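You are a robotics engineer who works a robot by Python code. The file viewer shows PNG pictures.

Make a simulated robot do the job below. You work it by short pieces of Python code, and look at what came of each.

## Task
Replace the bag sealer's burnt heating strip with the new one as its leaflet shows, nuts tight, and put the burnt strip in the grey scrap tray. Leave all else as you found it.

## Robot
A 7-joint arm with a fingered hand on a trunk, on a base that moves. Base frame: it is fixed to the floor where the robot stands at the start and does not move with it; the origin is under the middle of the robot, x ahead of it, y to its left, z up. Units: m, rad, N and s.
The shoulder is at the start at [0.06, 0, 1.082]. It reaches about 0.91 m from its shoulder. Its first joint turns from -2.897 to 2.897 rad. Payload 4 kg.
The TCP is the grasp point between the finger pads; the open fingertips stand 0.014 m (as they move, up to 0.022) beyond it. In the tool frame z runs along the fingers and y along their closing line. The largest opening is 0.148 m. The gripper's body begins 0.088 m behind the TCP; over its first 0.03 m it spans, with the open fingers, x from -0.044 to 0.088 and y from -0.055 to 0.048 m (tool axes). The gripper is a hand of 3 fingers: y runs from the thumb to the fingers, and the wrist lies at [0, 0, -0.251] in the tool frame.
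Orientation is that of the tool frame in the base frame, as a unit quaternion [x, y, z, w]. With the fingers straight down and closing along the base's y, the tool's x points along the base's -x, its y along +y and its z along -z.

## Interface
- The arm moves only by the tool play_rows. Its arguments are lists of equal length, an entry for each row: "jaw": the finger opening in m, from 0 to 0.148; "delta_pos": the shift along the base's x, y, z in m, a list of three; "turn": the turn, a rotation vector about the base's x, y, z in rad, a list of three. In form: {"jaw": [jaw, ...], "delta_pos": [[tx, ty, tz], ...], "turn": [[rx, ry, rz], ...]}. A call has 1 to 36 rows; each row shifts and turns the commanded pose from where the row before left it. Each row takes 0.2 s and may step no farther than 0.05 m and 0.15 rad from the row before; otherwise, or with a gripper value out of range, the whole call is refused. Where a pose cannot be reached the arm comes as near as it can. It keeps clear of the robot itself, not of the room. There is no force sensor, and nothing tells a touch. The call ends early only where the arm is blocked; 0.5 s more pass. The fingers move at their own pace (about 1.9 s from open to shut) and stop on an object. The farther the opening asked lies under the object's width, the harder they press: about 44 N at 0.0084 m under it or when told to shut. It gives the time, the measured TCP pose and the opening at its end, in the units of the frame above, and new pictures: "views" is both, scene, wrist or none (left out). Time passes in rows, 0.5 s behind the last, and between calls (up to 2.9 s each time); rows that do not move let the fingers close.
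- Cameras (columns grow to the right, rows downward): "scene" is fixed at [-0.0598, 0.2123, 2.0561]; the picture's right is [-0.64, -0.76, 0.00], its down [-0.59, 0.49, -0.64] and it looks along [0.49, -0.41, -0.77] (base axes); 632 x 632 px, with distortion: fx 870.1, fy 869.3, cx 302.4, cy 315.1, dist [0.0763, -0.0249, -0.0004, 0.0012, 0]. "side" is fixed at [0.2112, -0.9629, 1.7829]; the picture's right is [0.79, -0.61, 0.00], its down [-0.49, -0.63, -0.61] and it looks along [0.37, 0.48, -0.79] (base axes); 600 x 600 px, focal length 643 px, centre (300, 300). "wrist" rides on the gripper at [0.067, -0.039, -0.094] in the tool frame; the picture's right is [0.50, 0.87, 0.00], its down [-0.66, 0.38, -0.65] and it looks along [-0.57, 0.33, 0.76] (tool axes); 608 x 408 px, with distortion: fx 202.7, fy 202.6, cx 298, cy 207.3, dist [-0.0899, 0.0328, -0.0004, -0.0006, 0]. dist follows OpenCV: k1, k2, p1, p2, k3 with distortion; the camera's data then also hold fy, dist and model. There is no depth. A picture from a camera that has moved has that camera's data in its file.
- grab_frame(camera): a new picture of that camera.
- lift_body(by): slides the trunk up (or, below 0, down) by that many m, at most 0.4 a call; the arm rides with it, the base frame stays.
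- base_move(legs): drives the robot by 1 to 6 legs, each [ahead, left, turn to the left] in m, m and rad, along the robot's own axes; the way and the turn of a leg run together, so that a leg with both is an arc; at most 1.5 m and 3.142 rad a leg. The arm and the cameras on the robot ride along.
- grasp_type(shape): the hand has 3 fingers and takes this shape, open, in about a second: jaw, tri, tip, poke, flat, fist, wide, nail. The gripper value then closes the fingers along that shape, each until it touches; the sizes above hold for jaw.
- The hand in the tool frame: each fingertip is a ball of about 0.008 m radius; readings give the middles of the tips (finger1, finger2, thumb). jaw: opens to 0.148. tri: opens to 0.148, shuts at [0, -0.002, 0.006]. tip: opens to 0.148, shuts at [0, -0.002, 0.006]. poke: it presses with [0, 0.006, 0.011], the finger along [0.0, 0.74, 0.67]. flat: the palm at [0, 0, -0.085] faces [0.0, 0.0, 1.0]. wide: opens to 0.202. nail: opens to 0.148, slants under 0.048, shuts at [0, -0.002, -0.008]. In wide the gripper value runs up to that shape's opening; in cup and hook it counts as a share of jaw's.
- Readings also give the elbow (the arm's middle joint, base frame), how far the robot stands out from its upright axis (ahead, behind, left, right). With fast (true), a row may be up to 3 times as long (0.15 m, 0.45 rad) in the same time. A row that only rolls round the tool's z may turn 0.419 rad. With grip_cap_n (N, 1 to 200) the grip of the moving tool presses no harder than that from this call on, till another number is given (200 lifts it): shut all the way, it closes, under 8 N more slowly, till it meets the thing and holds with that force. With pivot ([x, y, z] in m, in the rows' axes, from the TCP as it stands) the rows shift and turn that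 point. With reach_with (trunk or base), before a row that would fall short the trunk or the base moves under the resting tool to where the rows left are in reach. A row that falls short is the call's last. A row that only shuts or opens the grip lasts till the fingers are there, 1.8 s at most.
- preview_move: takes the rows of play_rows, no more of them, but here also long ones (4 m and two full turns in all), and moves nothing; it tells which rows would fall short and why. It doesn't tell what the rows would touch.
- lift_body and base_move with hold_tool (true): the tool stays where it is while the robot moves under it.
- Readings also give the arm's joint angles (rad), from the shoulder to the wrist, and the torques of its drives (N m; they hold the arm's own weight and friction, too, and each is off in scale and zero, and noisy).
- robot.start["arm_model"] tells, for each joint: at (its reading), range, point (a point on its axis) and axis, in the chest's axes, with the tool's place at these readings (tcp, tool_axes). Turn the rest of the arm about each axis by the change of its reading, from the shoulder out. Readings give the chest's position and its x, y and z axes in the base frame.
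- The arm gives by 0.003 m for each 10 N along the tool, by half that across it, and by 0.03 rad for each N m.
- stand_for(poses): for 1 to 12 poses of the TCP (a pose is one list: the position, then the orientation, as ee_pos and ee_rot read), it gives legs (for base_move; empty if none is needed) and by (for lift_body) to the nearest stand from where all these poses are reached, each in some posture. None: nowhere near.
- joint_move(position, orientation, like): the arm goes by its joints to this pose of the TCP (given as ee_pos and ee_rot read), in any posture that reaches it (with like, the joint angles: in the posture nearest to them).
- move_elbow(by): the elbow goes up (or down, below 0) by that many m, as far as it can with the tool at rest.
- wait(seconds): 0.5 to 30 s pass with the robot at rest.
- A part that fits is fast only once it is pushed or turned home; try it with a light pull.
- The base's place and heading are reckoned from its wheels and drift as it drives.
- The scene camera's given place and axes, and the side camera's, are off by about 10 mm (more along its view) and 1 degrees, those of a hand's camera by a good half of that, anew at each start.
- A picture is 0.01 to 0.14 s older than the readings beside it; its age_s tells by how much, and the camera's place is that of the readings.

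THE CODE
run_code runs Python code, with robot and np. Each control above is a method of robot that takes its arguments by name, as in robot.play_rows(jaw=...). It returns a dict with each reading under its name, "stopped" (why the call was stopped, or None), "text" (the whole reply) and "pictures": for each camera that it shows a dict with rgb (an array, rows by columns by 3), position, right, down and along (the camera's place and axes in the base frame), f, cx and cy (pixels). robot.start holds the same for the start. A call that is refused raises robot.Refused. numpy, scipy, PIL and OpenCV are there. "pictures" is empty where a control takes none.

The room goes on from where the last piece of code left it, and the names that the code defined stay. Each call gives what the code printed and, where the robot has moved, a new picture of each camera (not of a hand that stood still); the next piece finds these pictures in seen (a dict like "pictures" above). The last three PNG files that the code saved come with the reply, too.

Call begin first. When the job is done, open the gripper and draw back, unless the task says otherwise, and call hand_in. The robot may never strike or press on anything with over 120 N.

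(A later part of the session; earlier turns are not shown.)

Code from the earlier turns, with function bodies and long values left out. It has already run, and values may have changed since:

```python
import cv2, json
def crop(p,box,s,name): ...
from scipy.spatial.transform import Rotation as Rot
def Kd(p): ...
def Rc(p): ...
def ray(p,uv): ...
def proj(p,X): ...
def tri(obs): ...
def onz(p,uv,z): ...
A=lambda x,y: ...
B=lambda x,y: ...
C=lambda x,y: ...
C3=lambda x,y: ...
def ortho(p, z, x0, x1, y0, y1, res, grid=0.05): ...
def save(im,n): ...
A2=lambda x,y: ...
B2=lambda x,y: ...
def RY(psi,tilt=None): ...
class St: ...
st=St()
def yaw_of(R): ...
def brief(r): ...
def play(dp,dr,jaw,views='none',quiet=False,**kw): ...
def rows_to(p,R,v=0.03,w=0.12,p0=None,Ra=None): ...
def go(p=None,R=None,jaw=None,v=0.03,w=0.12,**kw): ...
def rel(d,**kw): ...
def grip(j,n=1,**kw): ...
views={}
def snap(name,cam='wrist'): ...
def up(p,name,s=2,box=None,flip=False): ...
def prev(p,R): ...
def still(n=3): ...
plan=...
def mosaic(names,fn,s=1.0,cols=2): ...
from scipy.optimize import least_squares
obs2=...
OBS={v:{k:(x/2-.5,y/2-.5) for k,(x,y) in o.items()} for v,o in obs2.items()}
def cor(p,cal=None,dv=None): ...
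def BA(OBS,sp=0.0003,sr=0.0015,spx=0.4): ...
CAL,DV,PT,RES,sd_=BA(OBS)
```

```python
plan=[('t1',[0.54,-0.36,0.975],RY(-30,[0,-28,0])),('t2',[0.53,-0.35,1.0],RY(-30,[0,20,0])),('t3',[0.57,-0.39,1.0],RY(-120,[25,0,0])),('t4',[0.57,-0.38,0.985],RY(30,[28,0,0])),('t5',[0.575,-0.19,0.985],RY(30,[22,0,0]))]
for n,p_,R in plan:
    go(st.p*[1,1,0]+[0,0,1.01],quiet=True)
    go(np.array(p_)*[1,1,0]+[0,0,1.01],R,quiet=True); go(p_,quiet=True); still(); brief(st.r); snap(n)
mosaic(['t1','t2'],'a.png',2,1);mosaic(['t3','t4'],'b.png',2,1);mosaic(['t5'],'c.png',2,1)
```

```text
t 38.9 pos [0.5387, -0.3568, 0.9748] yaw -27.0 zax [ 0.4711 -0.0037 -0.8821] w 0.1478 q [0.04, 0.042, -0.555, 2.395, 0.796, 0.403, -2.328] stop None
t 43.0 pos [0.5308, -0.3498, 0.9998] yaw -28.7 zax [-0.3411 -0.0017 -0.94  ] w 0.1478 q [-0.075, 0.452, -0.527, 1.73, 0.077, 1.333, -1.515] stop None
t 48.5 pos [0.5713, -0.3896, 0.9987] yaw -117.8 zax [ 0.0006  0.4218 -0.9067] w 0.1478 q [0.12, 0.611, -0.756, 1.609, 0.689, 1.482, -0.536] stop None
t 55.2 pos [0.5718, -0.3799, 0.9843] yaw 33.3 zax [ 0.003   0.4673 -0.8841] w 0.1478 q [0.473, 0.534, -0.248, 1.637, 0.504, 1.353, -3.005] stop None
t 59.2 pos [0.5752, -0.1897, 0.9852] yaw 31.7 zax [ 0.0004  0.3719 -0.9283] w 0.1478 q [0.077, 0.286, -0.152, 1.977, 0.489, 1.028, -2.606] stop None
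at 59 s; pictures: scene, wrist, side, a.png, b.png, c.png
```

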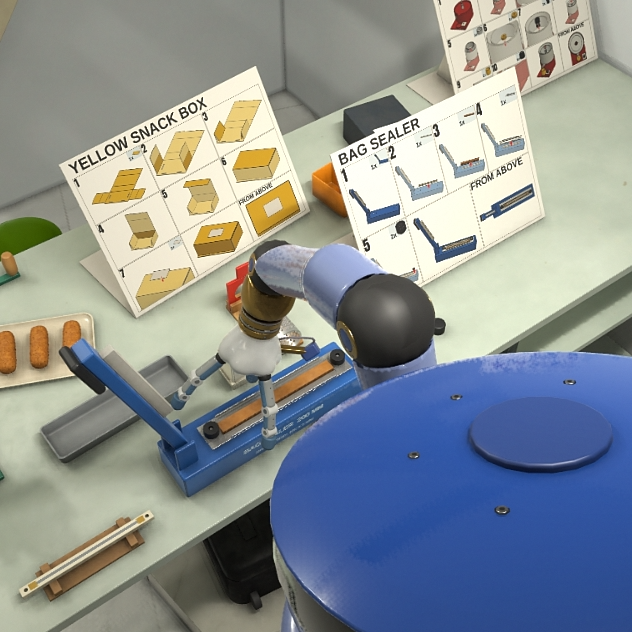

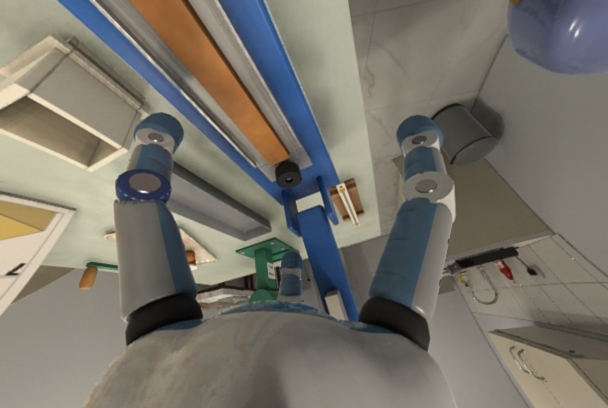

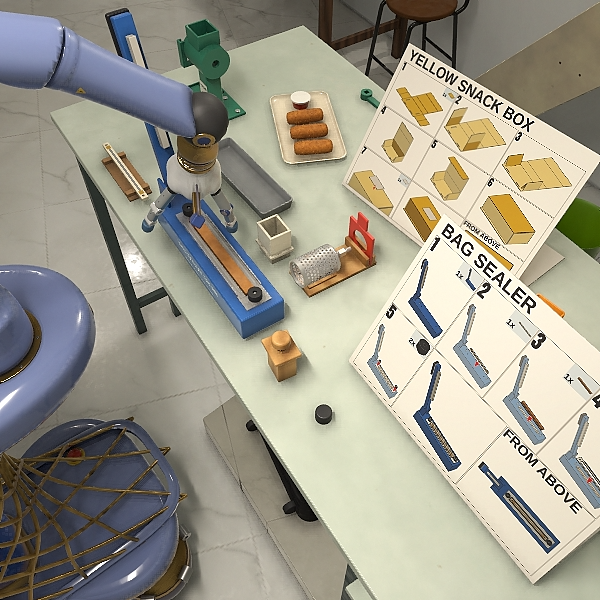

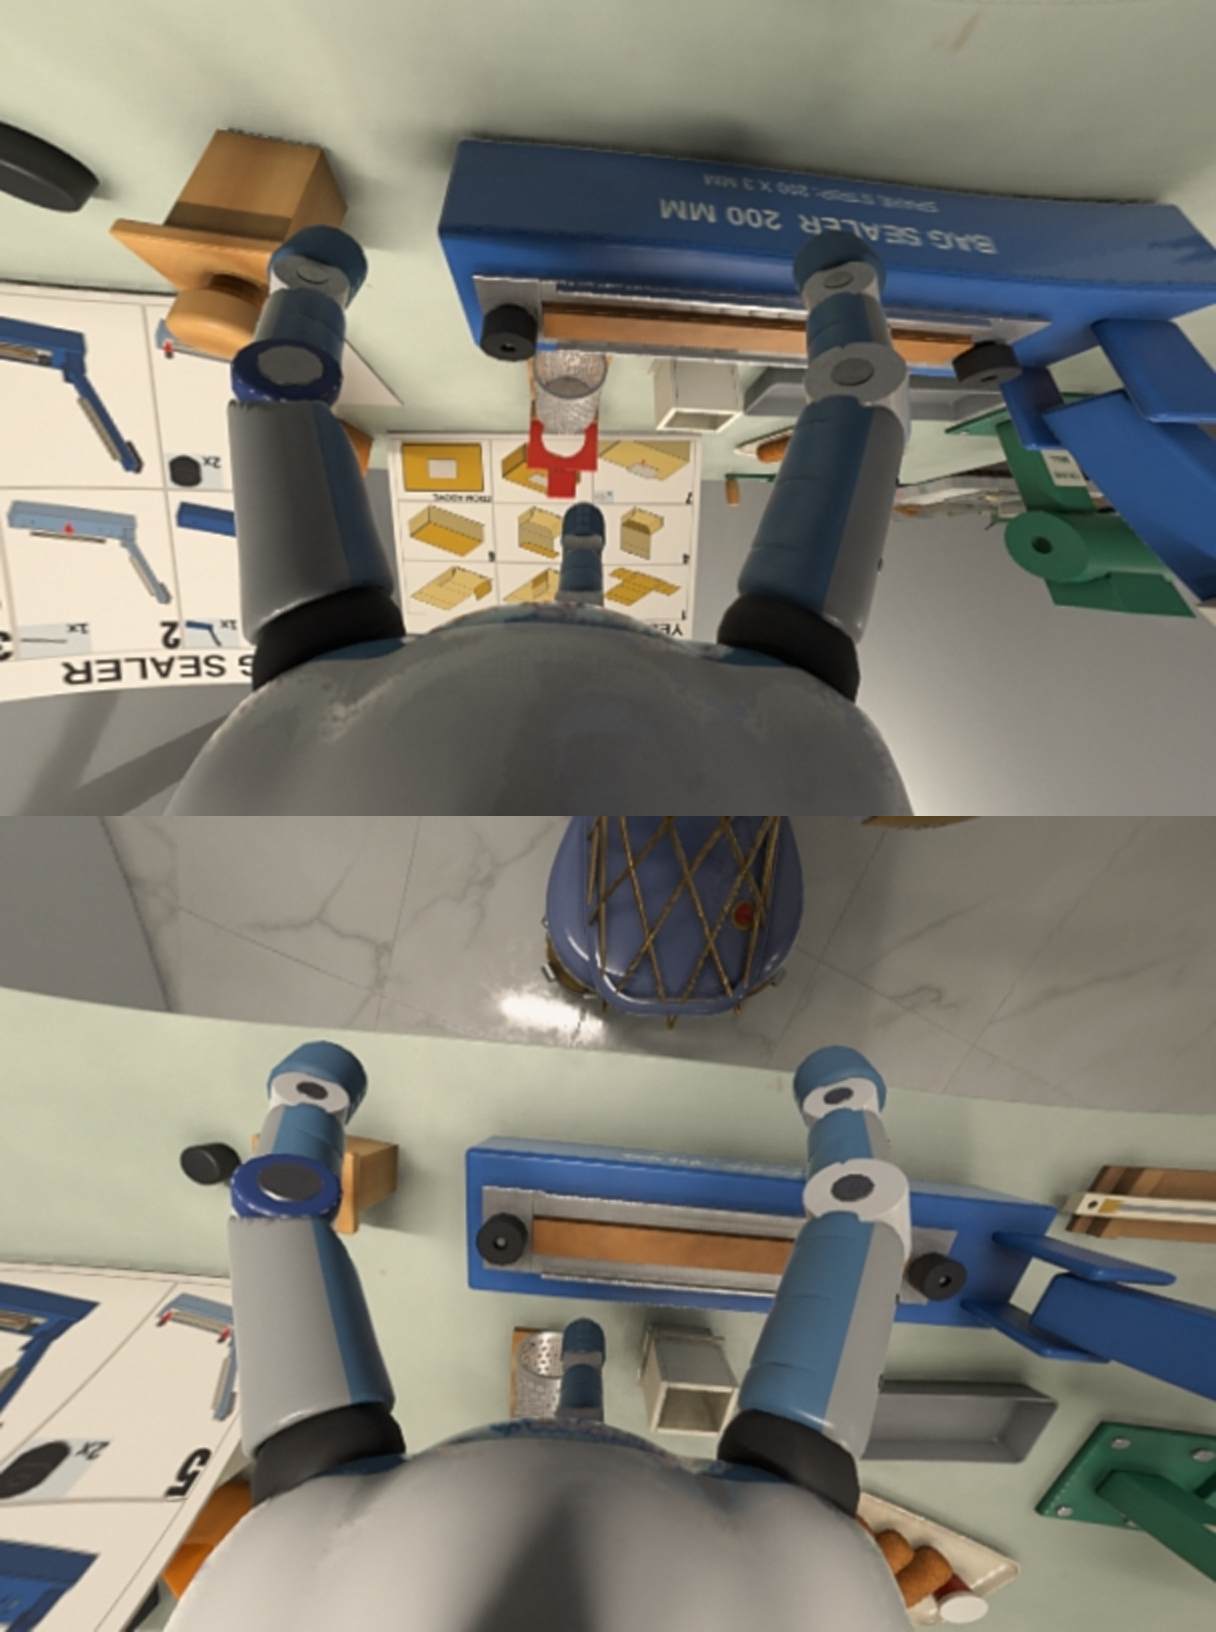

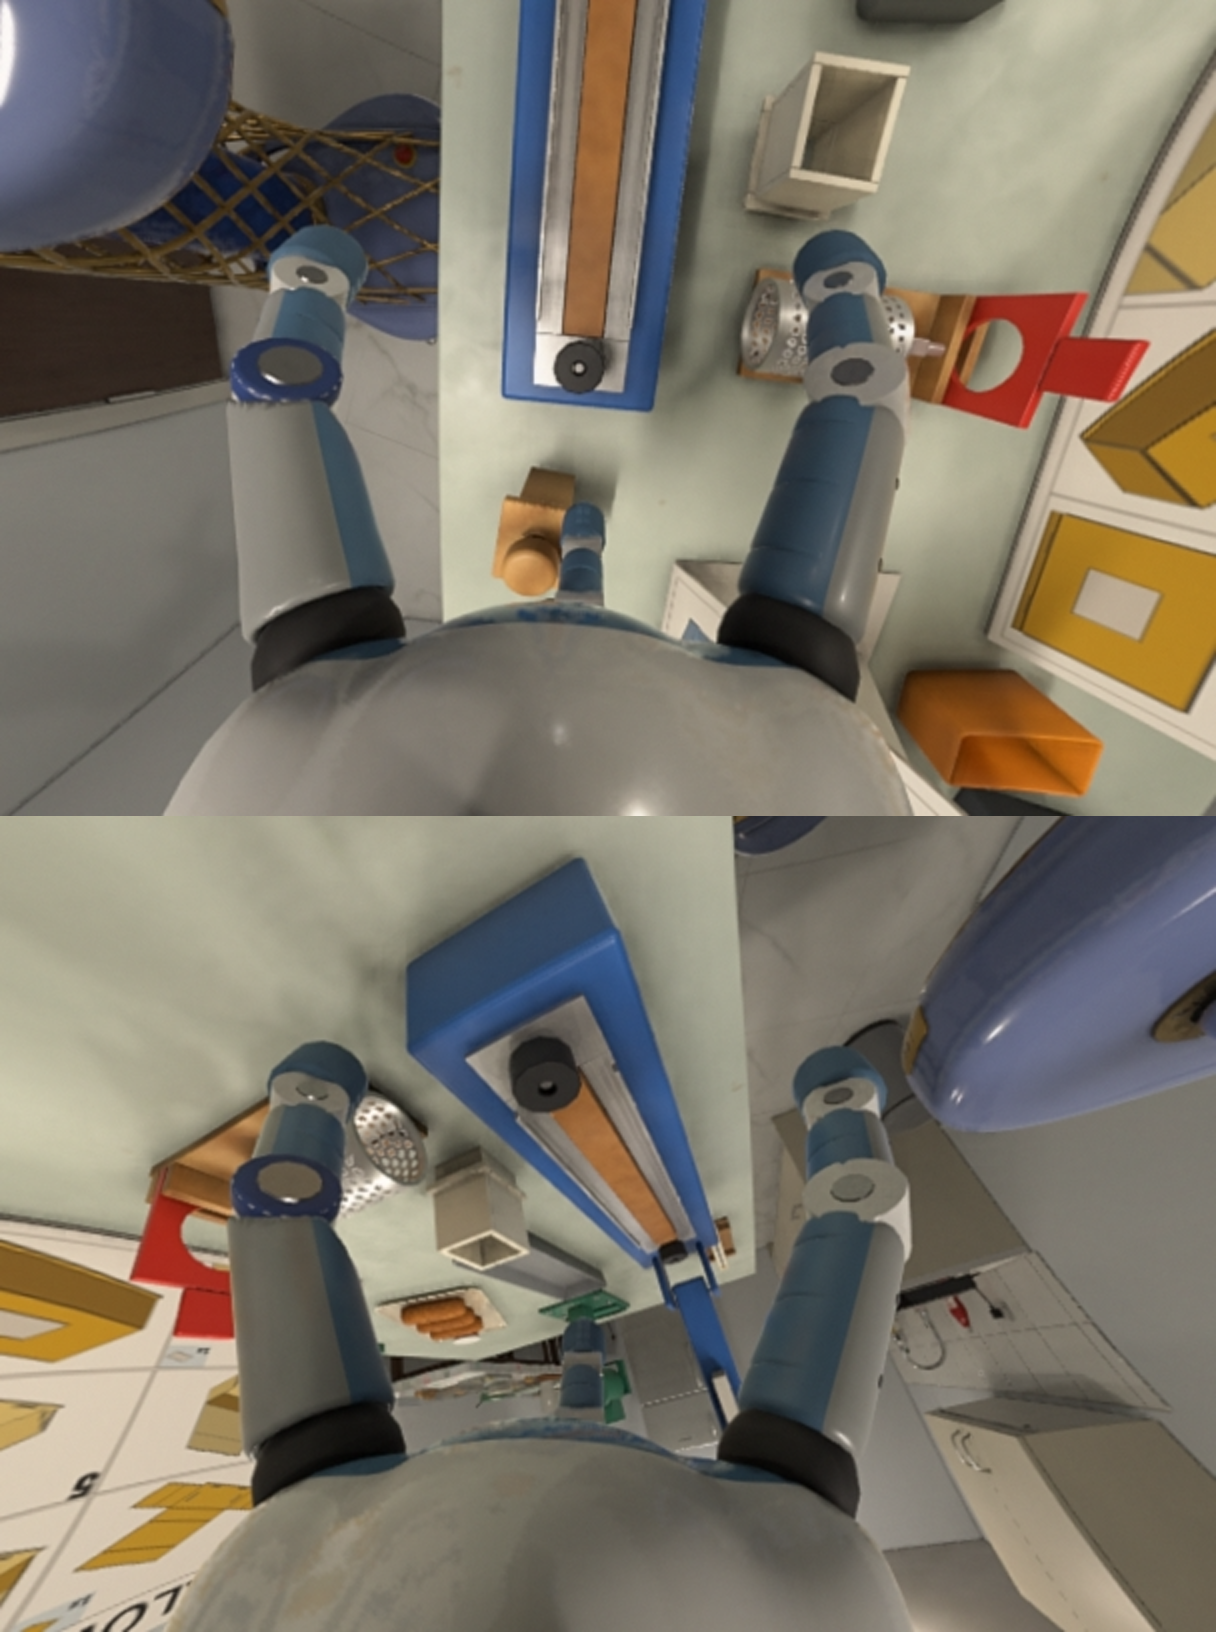

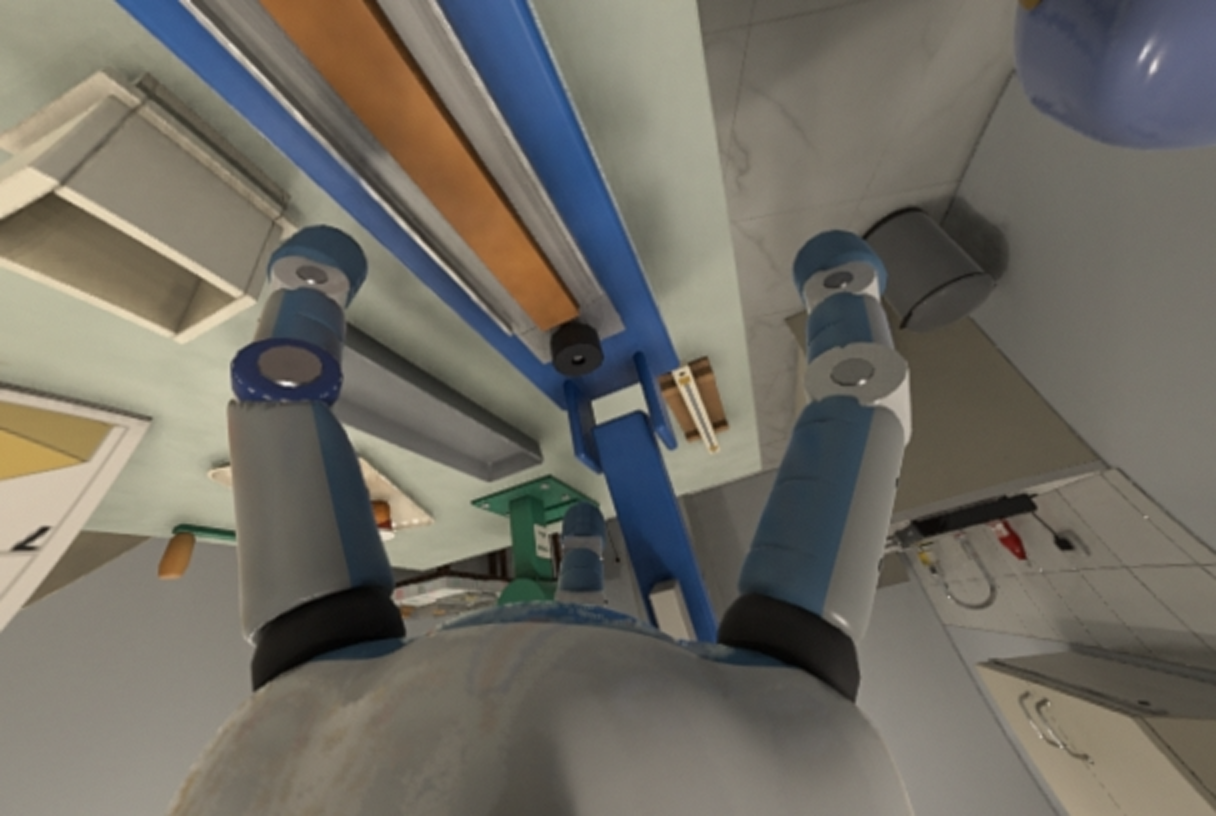

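```python
obs2.update({
't1':{'nutR':(508,348),'fNR':(472,275),'nutL':(989,378),'fNL':(1050,322)},
't2':{'nutR':(500,426),'fNR':(483,370),'fFR':(482,456),'cNR':(535,402),'cFR':(532,437),'nutL':(943,464),'fNL':(955,415),'spot':(384,455)},
't3':{'nutR':(578,369),'fNR':(534,385),'fFR':(623,391),'cNR':(563,333),'cFR':(603,336),'spot':(628,479)},
't4':{'nutR':(546,270),'fNR':(582,180),'fFR':(467,243)},
't5':{'nutL':(577,358),'fNL':(625,329),'cFL':(542,330)}})
OBS={v:{k:(x/2-.5,y/2-.5) for k,(x,y) in o.items()} for v,o in obs2.items()}
CAL,DV,PT,RES,sd_=BA(OBS,sp=0.0005)
print(CAL,sd_[:6])
for k in PT: print(k,PT[k])
for v in RES: print(v,DV[v],RES[v])
def tile(p,uv,h=20,s=8,marks=(),label=''):
    u0,v0=int(round(uv[0]))-h,int(round(uv[1]))-h
    M=np.array([[1/s,0,u0-0.5+0.5/s],[0,1/s,v0-0.5+0.5/s]])
    im=cv2.warpAffine(p['rgb'],M,(2*h*s,2*h*s),flags=cv2.INTER_CUBIC|cv2.WARP_INVERSE_MAP)
    im=(255*(im/255.)**0.7).astype(np.uint8)
    for m in marks:
        x,y=(m[0]-u0+0.5)*s-0.5,(m[1]-v0+0.5)*s-0.5
        cv2.circle(im,(int(round(x)),int(round(y))),1,(255,0,0),-1)
    cv2.putText(im,label+' %d,%d'%(u0,v0),(3,12),0,0.45,(255,255,0),1)
    return im
def grid(ims,fn,cols=4):
    ims=list(ims)
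    while len(ims)%cols: ims.append(np.zeros_like(ims[0]))
    save(np.vstack([np.hstack(ims[i:i+cols]) for i in range(0,len(ims),cols)]),fn)
def circ(c,r,n=24): 
    a=np.linspace(0,2*np.pi,n,endpoint=False); return np.array(c)+r*np.stack([np.cos(a),np.sin(a),0*a],1)
ims=[]
for v in OBS:
    if 'nutR' in OBS[v]:
        q=cor(views[v],CAL,DV[v]); c=proj(q,PT['nutR'])[0]
        ims.append(tile(q,c,30,5,np.vstack([proj(q,np.array(list(PT.values()))),proj(q,circ(PT['nutR'],0.012))]),v))
grid(ims,'a.png')
```

```text
[ 0.0051  0.0047 -0.0127  0.0007  0.0034 -0.0094] [0.0004 0.0009 0.0008 0.003  0.0022 0.0024]
cFL [ 0.597  -0.1691  0.9293]
cFR [ 0.58   -0.3777  0.9272]
cNL [ 0.5782 -0.1676  0.9261]
cNR [ 0.5602 -0.3762  0.9265]
fFR [ 0.5905 -0.4064  0.9236]
fNL [ 0.5673 -0.1391  0.9227]
fNR [ 0.5439 -0.4023  0.9228]
nutL [ 0.5886 -0.1552  0.9415]
nutR [ 0.5683 -0.3914  0.9399]
spot [ 0.6262 -0.5028  0.8593]
c1 [ 0.0001  0.0011 -0.0002  0.0003  0.0003 -0.0005] {'nutR': [-0.2, 0.1], 'fNR': [-0.4, -0.1], 'fFR': [0.5, 0.2], 'cNR': [0.4, 0.3], 'cFR': [0.3, -0.3], 'nutL': [-0.1, -0.7], 'fNL': [0.2, 0.3], 'cNL': [-0.1, -0.3], 'cFL': [-0.2, 0.5], 'spot': [0.0, -0.4]}
c2 [ 0.     -0.0001  0.0002  0.0001  0.0001 -0.0001] {'nutR': [-0.0, 1.0], 'cNR': [-0.3, -0.4], 'cFR': [0.5, 0.1], 'spot': [-0.1, -0.2]}
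c3 [-0.0001 -0.      0.0001 -0.0002 -0.0003 -0.0005] {'nutR': [0.3, 0.9], 'fFR': [0.2, 0.1], 'fNR': [-1.3, -0.4], 'cFR': [0.1, 0.1], 'cNR': [-0.7, -0.8], 'spot': [0.1, 0.0]}
c4 [-0.0007  0.      0.0002 -0.0003  0.0002  0.001 ] {'nutR': [0.1, 0.3], 'cNL': [-0.0, 0.1], 'cFL': [-0.2, -0.2]}
c5 [-0.0002 -0.0011  0.0004 -0.0004  0.0005 -0.0015] {'nutR': [1.1, 0.0], 'nutL': [0.0, 0.3], 'fNR': [-0.2, -0.0], 'cNR': [-0.5, -0.3], 'cNL': [0.3, 0.3], 'cFL': [-0.9, -0.4]}
c6 [-0.0003  0.0004  0.0004  0.0004  0.0001  0.0002] {'nutL': [0.0, 0.1], 'fNL': [0.5, 0.1], 'cNL': [-0.1, 0.0]}
c7 [ 0.     -0.0007 -0.0004  0.0006  0.0001  0.0013] {'nutR': [-0.1, -0.1], 'fNR': [-0.6, -0.2], 'fFR': [-0.0, -0.0], 'nutL': [0.6, 0.0], 'spot': [0.3, 0.1]}
v1 [ 0.     -0.     -0.0005 -0.0002  0.0001 -0.0013] {'nutR': [0.2, 0.4], 'nutL': [0.0, 0.1], 'fNR': [0.3, -0.2], 'fNL': [-0.5, 0.2], 'cNR': [-0.5, -0.4], 'cFR': [0.1, -0.2]}
t1 [-0.0001  0.0003 -0.0006 -0.0002  0.0003  0.0005] {'nutR': [-0.1, -1.3], 'fNR': [0.2, 0.5], 'nutL': [-0.3, -0.1], 'fNL': [0.2, -0.1]}
t2 [-0.0001  0.     -0.0002 -0.0002  0.      0.0003] {'nutR': [0.0, -0.0], 'fNR': [0.0, 0.0], 'fFR': [0.6, -2.3], 'cNR': [-0.9, 0.1], 'cFR': [0.1, 0.2], 'nutL': [-0.1, -0.1], 'fNL': [-0.0, -0.0], 'spot': [-0.0, 0.2]}
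t3 [ 0.0006  0.      0.0001 -0.0005 -0.0007 -0.0001] {'nutR': [0.2, -0.7], 'fNR': [-0.2, -1.2], 'fFR': [-0.5, 0.2], 'cNR': [0.3, 0.1], 'cFR': [0.1, 0.3], 'spot': [16.5, 10.4]}
t4 [ 0.0001 -0.0001  0.0002 -0.0002 -0.0002  0.0001] {'nutR': [0.5, 0.1], 'fNR': [-0.0, -0.1], 'fFR': [-0.5, 0.1]}
t5 [ 0.0006  0.0001  0.0002 -0.0001 -0.0004 -0.    ] {'nutL': [0.0, 0.3], 'fNL': [-0.7, -1.0], 'cFL': [0.1, 0.4]}
at 59 s; pictures: a.png
```

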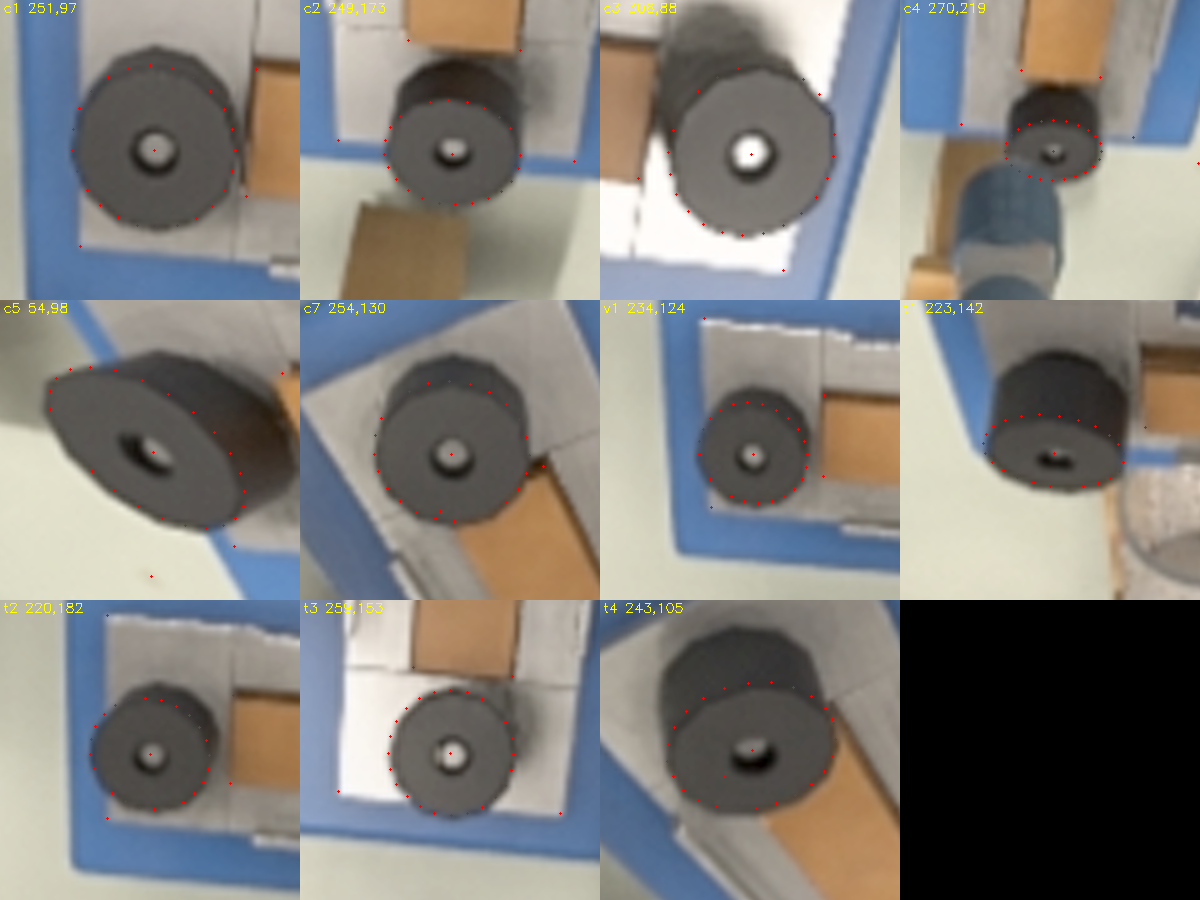

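```python
del OBS['t3']['spot'], OBS['t2']['fFR']
CAL,DV,PT,RES,sd_=BA(OBS,sp=0.0005); print(CAL)
go([0.56,-0.30,1.02],RY(-30),quiet=True)
def tipsW(p): return p['ee_pos']+p['ee_R'].apply(np.array(p['tips']))
def drawtips(p,s=2,cal=None):
    q=cor(p,cal); im=cv2.resize(p['rgb'],None,fx=s,fy=s,interpolation=cv2.INTER_CUBIC)
    for t in tipsW(p):
        v=t-q['position'];v/=np.linalg.norm(v);a=np.cross(v,[0,0,1]);a/=np.linalg.norm(a);b=np.cross(v,a)
        an=np.linspace(0,6.283,30);c=t+0.008*(np.outer(np.cos(an),a)+np.outer(np.sin(an),b))
        for x,y in proj(q,c): cv2.circle(im,(int((x+.5)*s),int((y+.5)*s)),1,(255,0,0),-1)
    return im
ims=[]
for j in (0.148,0.06,0.024,0.0):
    grip(j,1,quiet=True); still(4); print(st.r['grip_width'],st.r['fingertips']); p=snap('g%d'%int(j*1000))
    ims.append(np.hstack([drawtips(p,2)[200:650,230:930],drawtips(p,2,np.zeros(6))[200:650,230:930]]))
save(np.vstack(ims[:2]),'a.png');save(np.vstack(ims[2:]),'b.png')
```

```text
[ 0.0053  0.0053 -0.0129  0.0033  0.0024 -0.0095]
0.1478 [[0.0715, 0.0407, 0.0059], [-0.071, 0.0412, 0.0057], [0.0005, -0.0823, 0.0063]]
0.0595 [[0.0318, 0.0186, 0.0063], [-0.0334, 0.0185, 0.0051], [-0.0002, -0.0379, 0.006]]
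0.0238 [[0.0173, 0.0095, 0.0064], [-0.0172, 0.0101, 0.0056], [0.0005, -0.0201, 0.006]]
0.0 [[0.005, 0.0028, 0.0058], [-0.0044, 0.0041, 0.0058], [0.0001, -0.0055, 0.0038]]
at 71 s; pictures: scene, wrist, side, a.png, b.png
```

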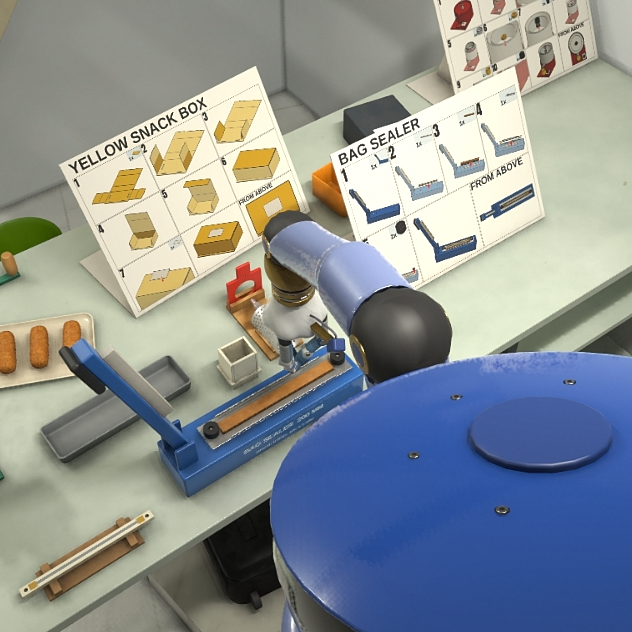

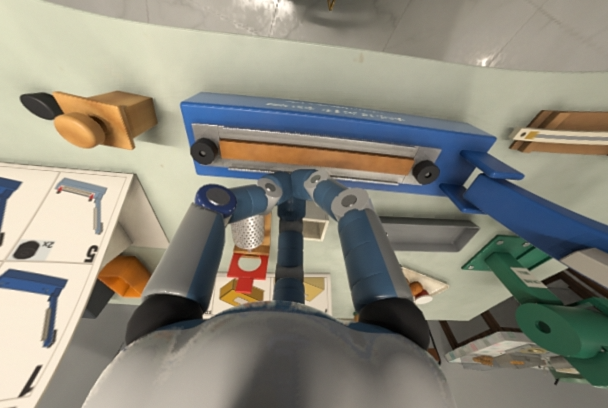

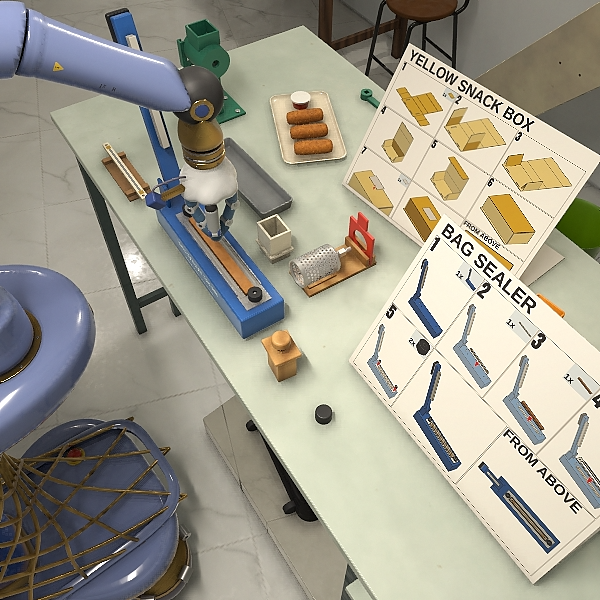

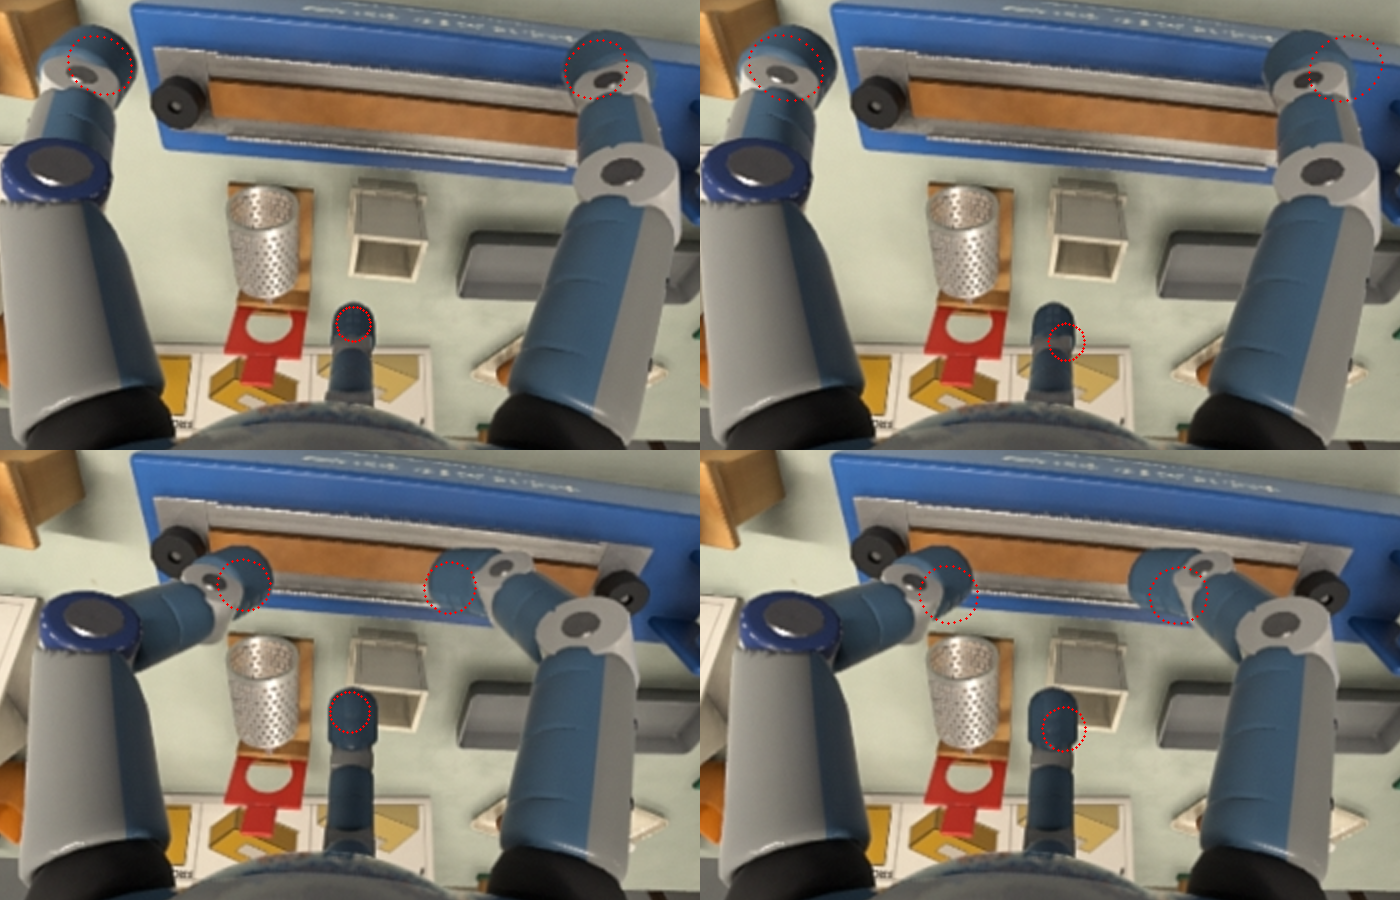

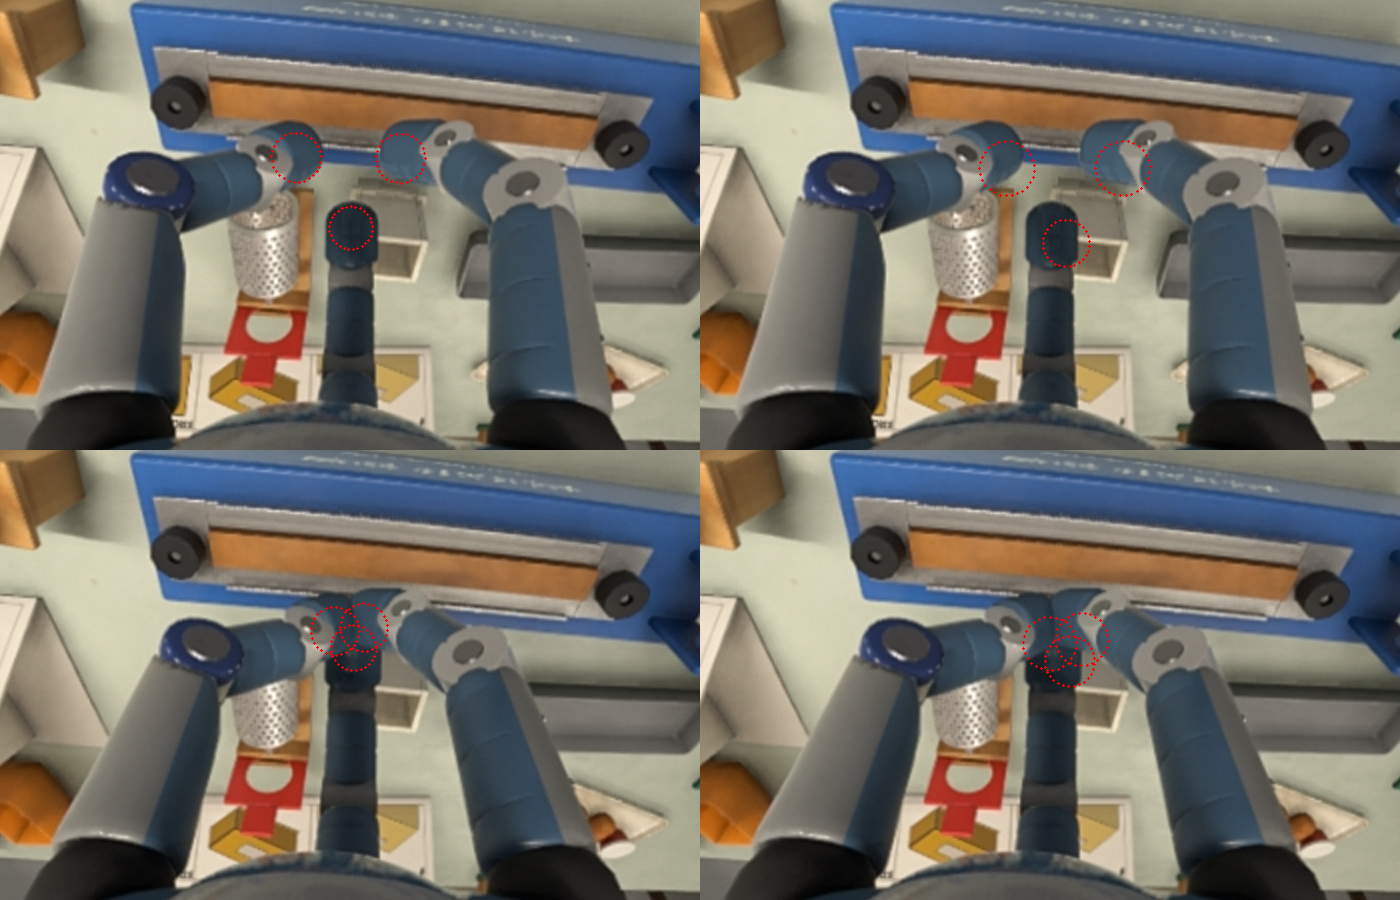

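```python
ims=[]
for sh in ('tri','tip','nail'):
    r=robot.grasp_type(shape=sh); st.r=r; st.jaw=0.148
    row=[]
    for j in (0.07,0.047,0.03,0.012):
        grip(j,1,quiet=True); still(2); print(sh,j,st.r['grip_width'],st.r['fingertips']); p=snap(sh+'%d'%int(j*1000))
        if j in (0.047,0.012): row.append(drawtips(p,2)[200:650,230:930])
    ims.append(np.hstack(row))
save(np.vstack(ims),'a.png')
```

```text
tri 0.07 0.0698 [[0.0367, 0.0214, 0.0059], [-0.0374, 0.0212, 0.0061], [0.0008, -0.0432, 0.0058]]
tri 0.047 0.0449 [[0.0274, 0.0156, 0.0067], [-0.0272, 0.0163, 0.0058], [-0.0003, -0.0303, 0.0058]]
tri 0.03 0.0308 [[0.019, 0.0116, 0.0057], [-0.0194, 0.0109, 0.0063], [0.0005, -0.0229, 0.0051]]
tri 0.012 0.0111 [[0.0123, 0.0071, 0.0063], [-0.0118, 0.0074, 0.0062], [-0.0007, -0.0131, 0.0064]]
tip 0.07 0.07 [[0.037, 0.0209, 0.0058], [-0.0364, 0.0207, 0.006], [0.0, -0.0428, 0.0068]]
tip 0.047 0.0465 [[0.027, 0.0156, 0.0058], [-0.0269, 0.0158, 0.0056], [0.0003, -0.0313, 0.0058]]
tip 0.03 0.0295 [[0.0198, 0.0107, 0.0058], [-0.0202, 0.0106, 0.0054], [-0.0007, -0.0231, 0.0058]]
tip 0.012 0.012 [[0.0119, 0.0071, 0.0055], [-0.0116, 0.0067, 0.0062], [-0.0002, -0.0136, 0.0061]]
nail 0.07 0.0705 [[0.0367, 0.0205, 0.0056], [-0.0368, 0.0213, 0.0044], [-0.0003, -0.0429, 0.0053]]
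nail 0.047 0.0481 [[0.0271, 0.0163, -0.0083], [-0.0264, 0.0163, -0.0077], [0.0003, -0.0325, -0.0082]]
nail 0.03 0.0295 [[0.0194, 0.0116, -0.0079], [-0.0203, 0.0111, -0.0086], [0.0, -0.0226, -0.0075]]
nail 0.012 0.0118 [[0.0123, 0.0064, -0.0082], [-0.0121, 0.0072, -0.0084], [-0.0002, -0.014, -0.0074]]
at 98 s; pictures: scene, wrist, side, a.png
```

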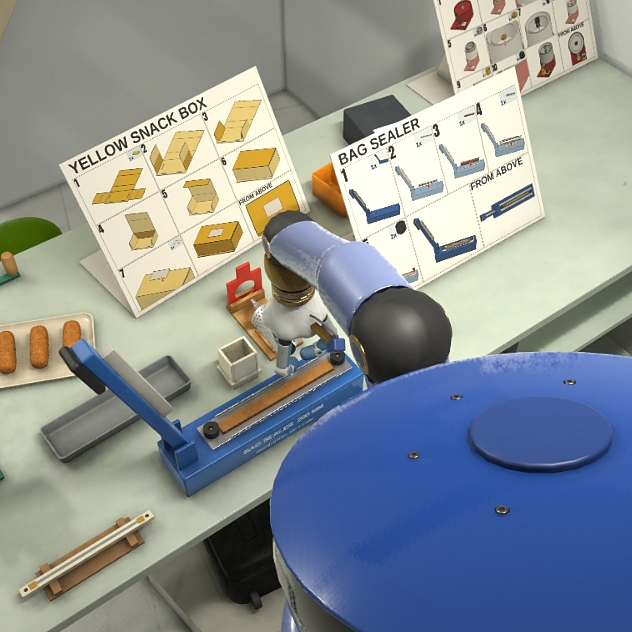

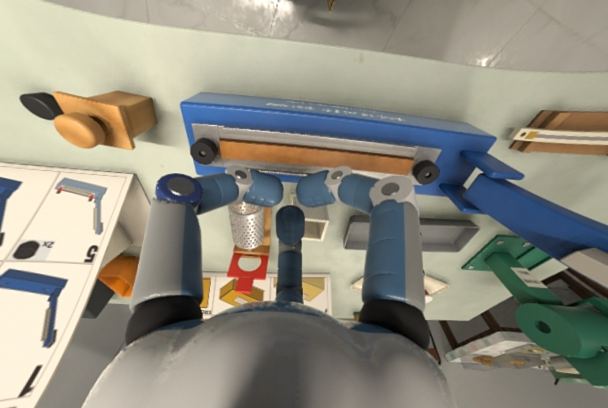

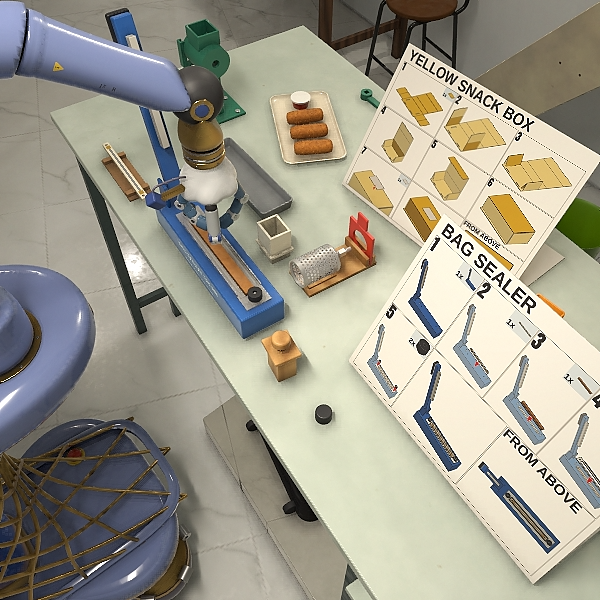

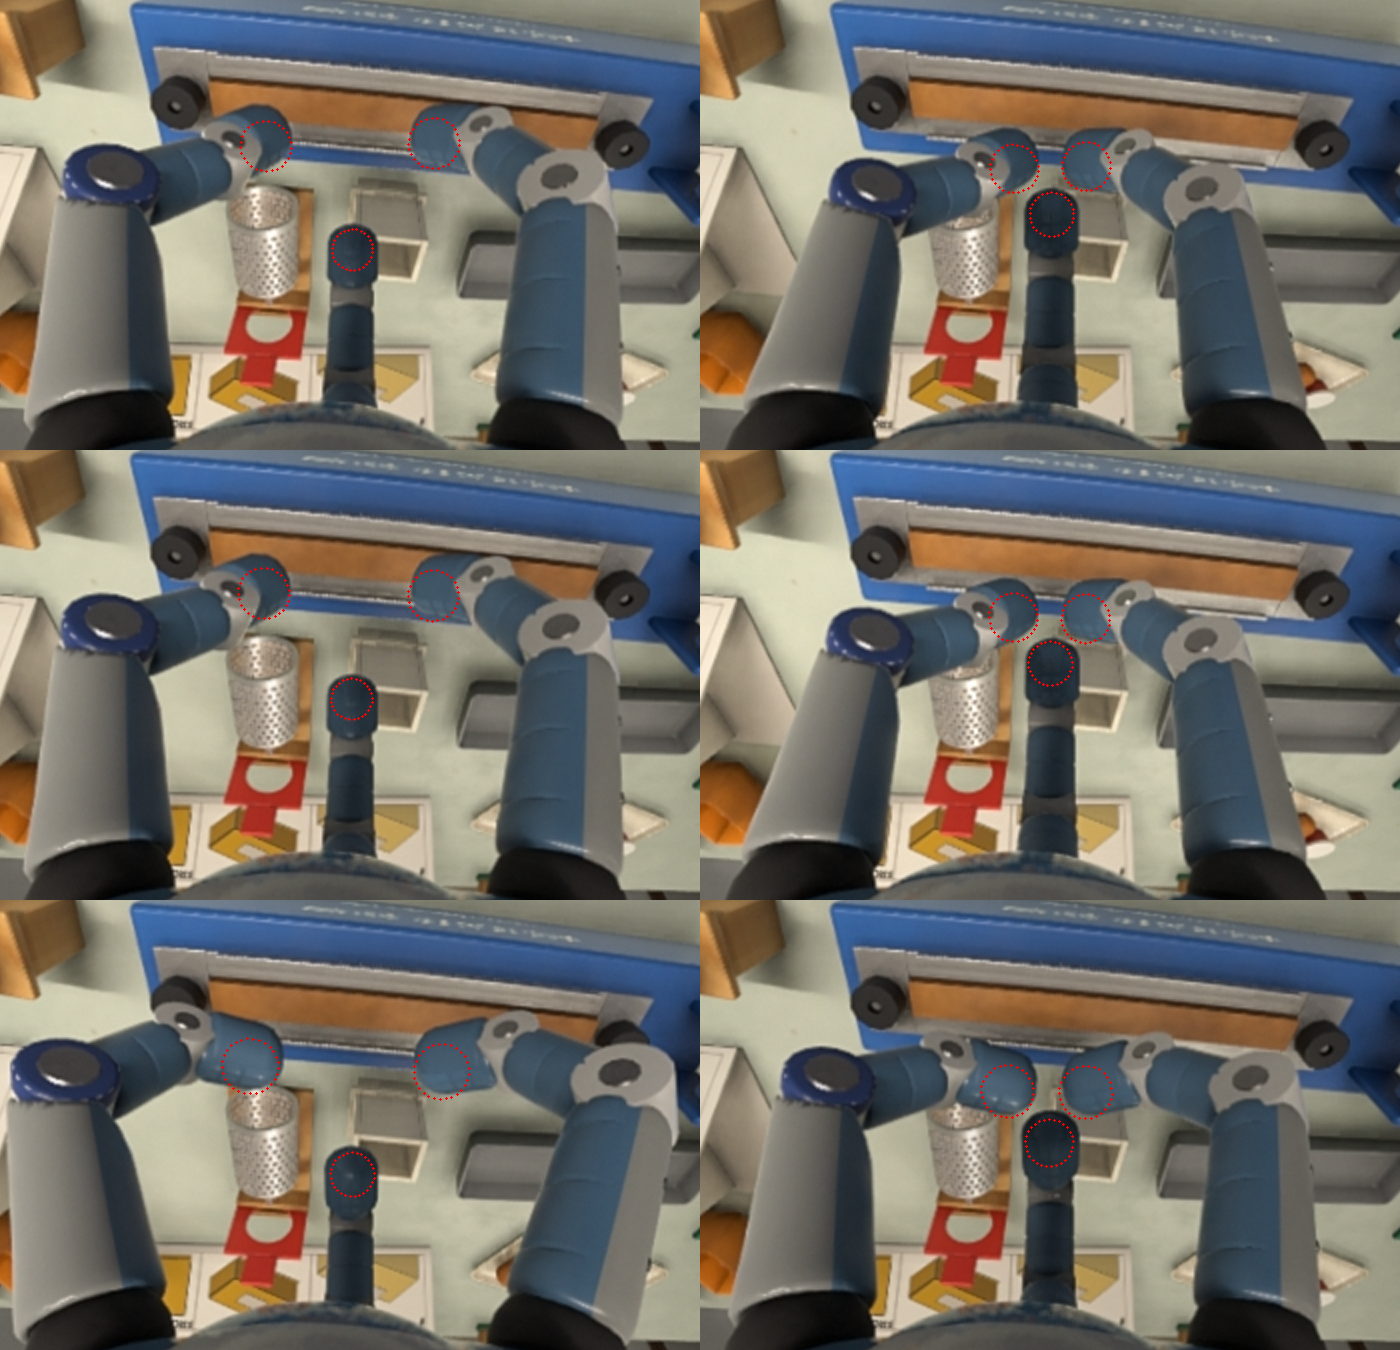

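```python
r=robot.grasp_type(shape='jaw'); st.r=r; st.jaw=0.148
grip(0.03,1,quiet=True)
go([0.635,-0.475,1.0],RY(-90),quiet=True)
go([0.635,-0.475,0.885],v=0.02,quiet=True); still()
def line(r):
    R=Rot.from_quat(r['ee_rot'])
    print('cmd',st.p,'err',np.round((np.array(r['ee_pos'])-st.p)*1000,1),'rot',np.round((R*st.R.inv()).as_rotvec()*1000,0),'w',r['grip_width'],'tipz',[t[2] for t in r['fingertips']],'tq',r['joint torques'])
line(st.r); snap('tab0')
for i in range(9):
    r=rel([0,0,-0.0015],quiet=True); line(r)
    if r['ee_pos'][2]-st.p[2]>0.0022: break
```

```text
cmd [ 0.635 -0.475  0.885] err [2.7 0.5 1.1] rot [1. 4. 0.] w 0.0297 tipz [0.0051, 0.006, 0.006] tq [0.25, -11.54, -1.99, -3.89, 0.0, 0.02, -0.05]
cmd [ 0.635  -0.475   0.8835] err [1.2 0.6 0.9] rot [1. 4. 0.] w 0.0297 tipz [0.0051, 0.006, 0.006] tq [0.3, -11.44, -1.9, -3.88, 0.01, -0.05, -0.04]
cmd [ 0.635 -0.475  0.882] err [1.9 0.9 0.7] rot [3. 6. 0.] w 0.0297 tipz [0.0051, 0.006, 0.006] tq [0.01, -12.0, -1.9, -3.84, 0.01, -0.05, -0.05]
cmd [ 0.635  -0.475   0.8805] err [-0.5 -0.1  0.6] rot [1. 4. 0.] w 0.0297 tipz [0.0051, 0.006, 0.006] tq [0.33, -11.63, -1.71, -3.71, 0.03, -0.06, -0.08]
cmd [ 0.635 -0.475  0.879] err [ 0.1 -1.5  0.7] rot [1. 4. 0.] w 0.0297 tipz [0.0051, 0.006, 0.006] tq [0.38, -11.47, -1.88, -3.77, 0.01, -0.03, -0.06]
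cmd [ 0.635  -0.475   0.8775] err [0.6 0.5 1.2] rot [1. 4. 0.] w 0.0297 tipz [0.0051, 0.006, 0.006] tq [0.39, -11.57, -1.87, -3.77, 0.01, -0.05, -0.04]
cmd [ 0.635 -0.475  0.876] err [0.5 0.2 0.5] rot [1. 4. 0.] w 0.0297 tipz [0.0051, 0.006, 0.006] tq [0.34, -11.69, -1.91, -3.79, 0.01, -0.05, -0.04]
cmd [ 0.635  -0.475   0.8745] err [ 0.9 -0.2  1.8] rot [1. 4. 0.] w 0.0297 tipz [0.0051, 0.006, 0.006] tq [0.27, -11.75, -1.94, -3.52, 0.01, -0.02, -0.03]
cmd [ 0.635 -0.475  0.873] err [1.  0.1 2.8] rot [1. 1. 0.] w 0.0305 tipz [0.0051, 0.0062, 0.006] tq [0.75, -10.32, -1.6, -2.78, -0.1, -0.03, -0.09]
at 110 s; pictures: scene, wrist, side
```

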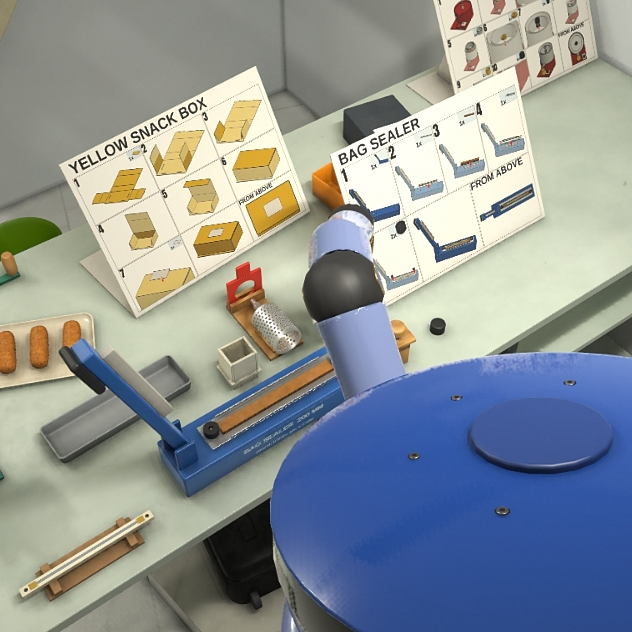

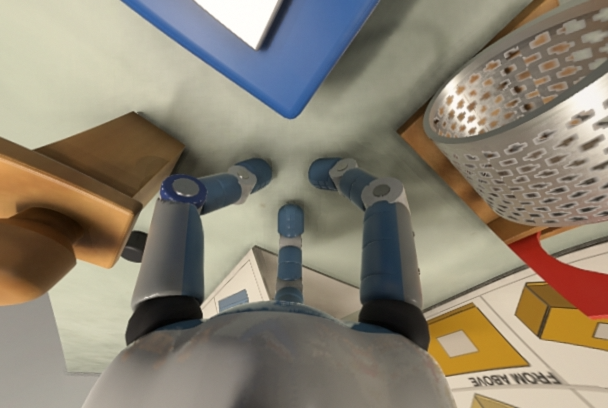

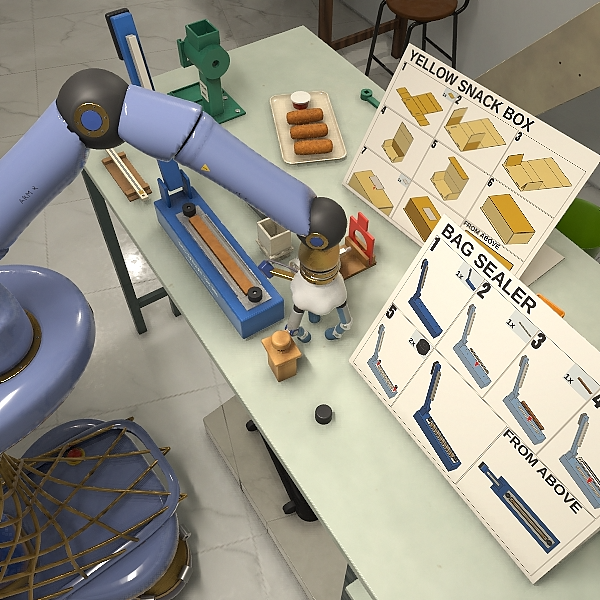

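```python
go([0.635,-0.475,0.975],v=0.02,quiet=True)
go([0.5683,-0.3914,0.975],RY(-90),jaw=0.04,quiet=True)
go([0.5683,-0.3914,0.962],quiet=True); still(); line(st.r); p=snap('nR0')
go(R=RY(-30),quiet=True); still(); line(st.r); p=snap('nR1')
def show(names,fn,X,h=60,s=5,marks=None,cols=2):
    ims=[]
    for n in names:
        q=cor(views[n],CAL,DV.get(n)); 
        ims.append(tile(q,proj(q,X)[0],h,s,proj(q,marks) if marks is not None else (),n))
    grid(ims,fn,cols)
NR=np.array([0.5683,-0.3914,0.941])
show(['nR0','nR1'],'a.png',NR,40,8,np.vstack([circ(NR,0.012,12),NR]))
show(['t1','t4'],'b.png',NR+[0,0.01,-0.01],40,8,np.vstack([circ(NR,0.012,12),circ(NR-[0,0,0.014],0.012,12),PT['cNR'],PT['cFR'],PT['fNR'],PT['fFR']]))
```

```text
cmd [ 0.5683 -0.3914  0.962 ] err [ 0.3  1.4 -0.7] rot [3. 3. 0.] w 0.04 tipz [0.0056, 0.0059, 0.0064] tq [0.24, -8.23, -1.45, -4.08, -0.01, 0.01, -0.03]
cmd [ 0.5683 -0.3914  0.962 ] err [-0.3  1.9  0.1] rot [-3.  5. -0.] w 0.04 tipz [0.0056, 0.0059, 0.0064] tq [0.24, -8.37, -0.9, -4.06, -0.01, -0.01, -0.02]
at 117 s; pictures: scene, wrist, side, a.png, b.png
```

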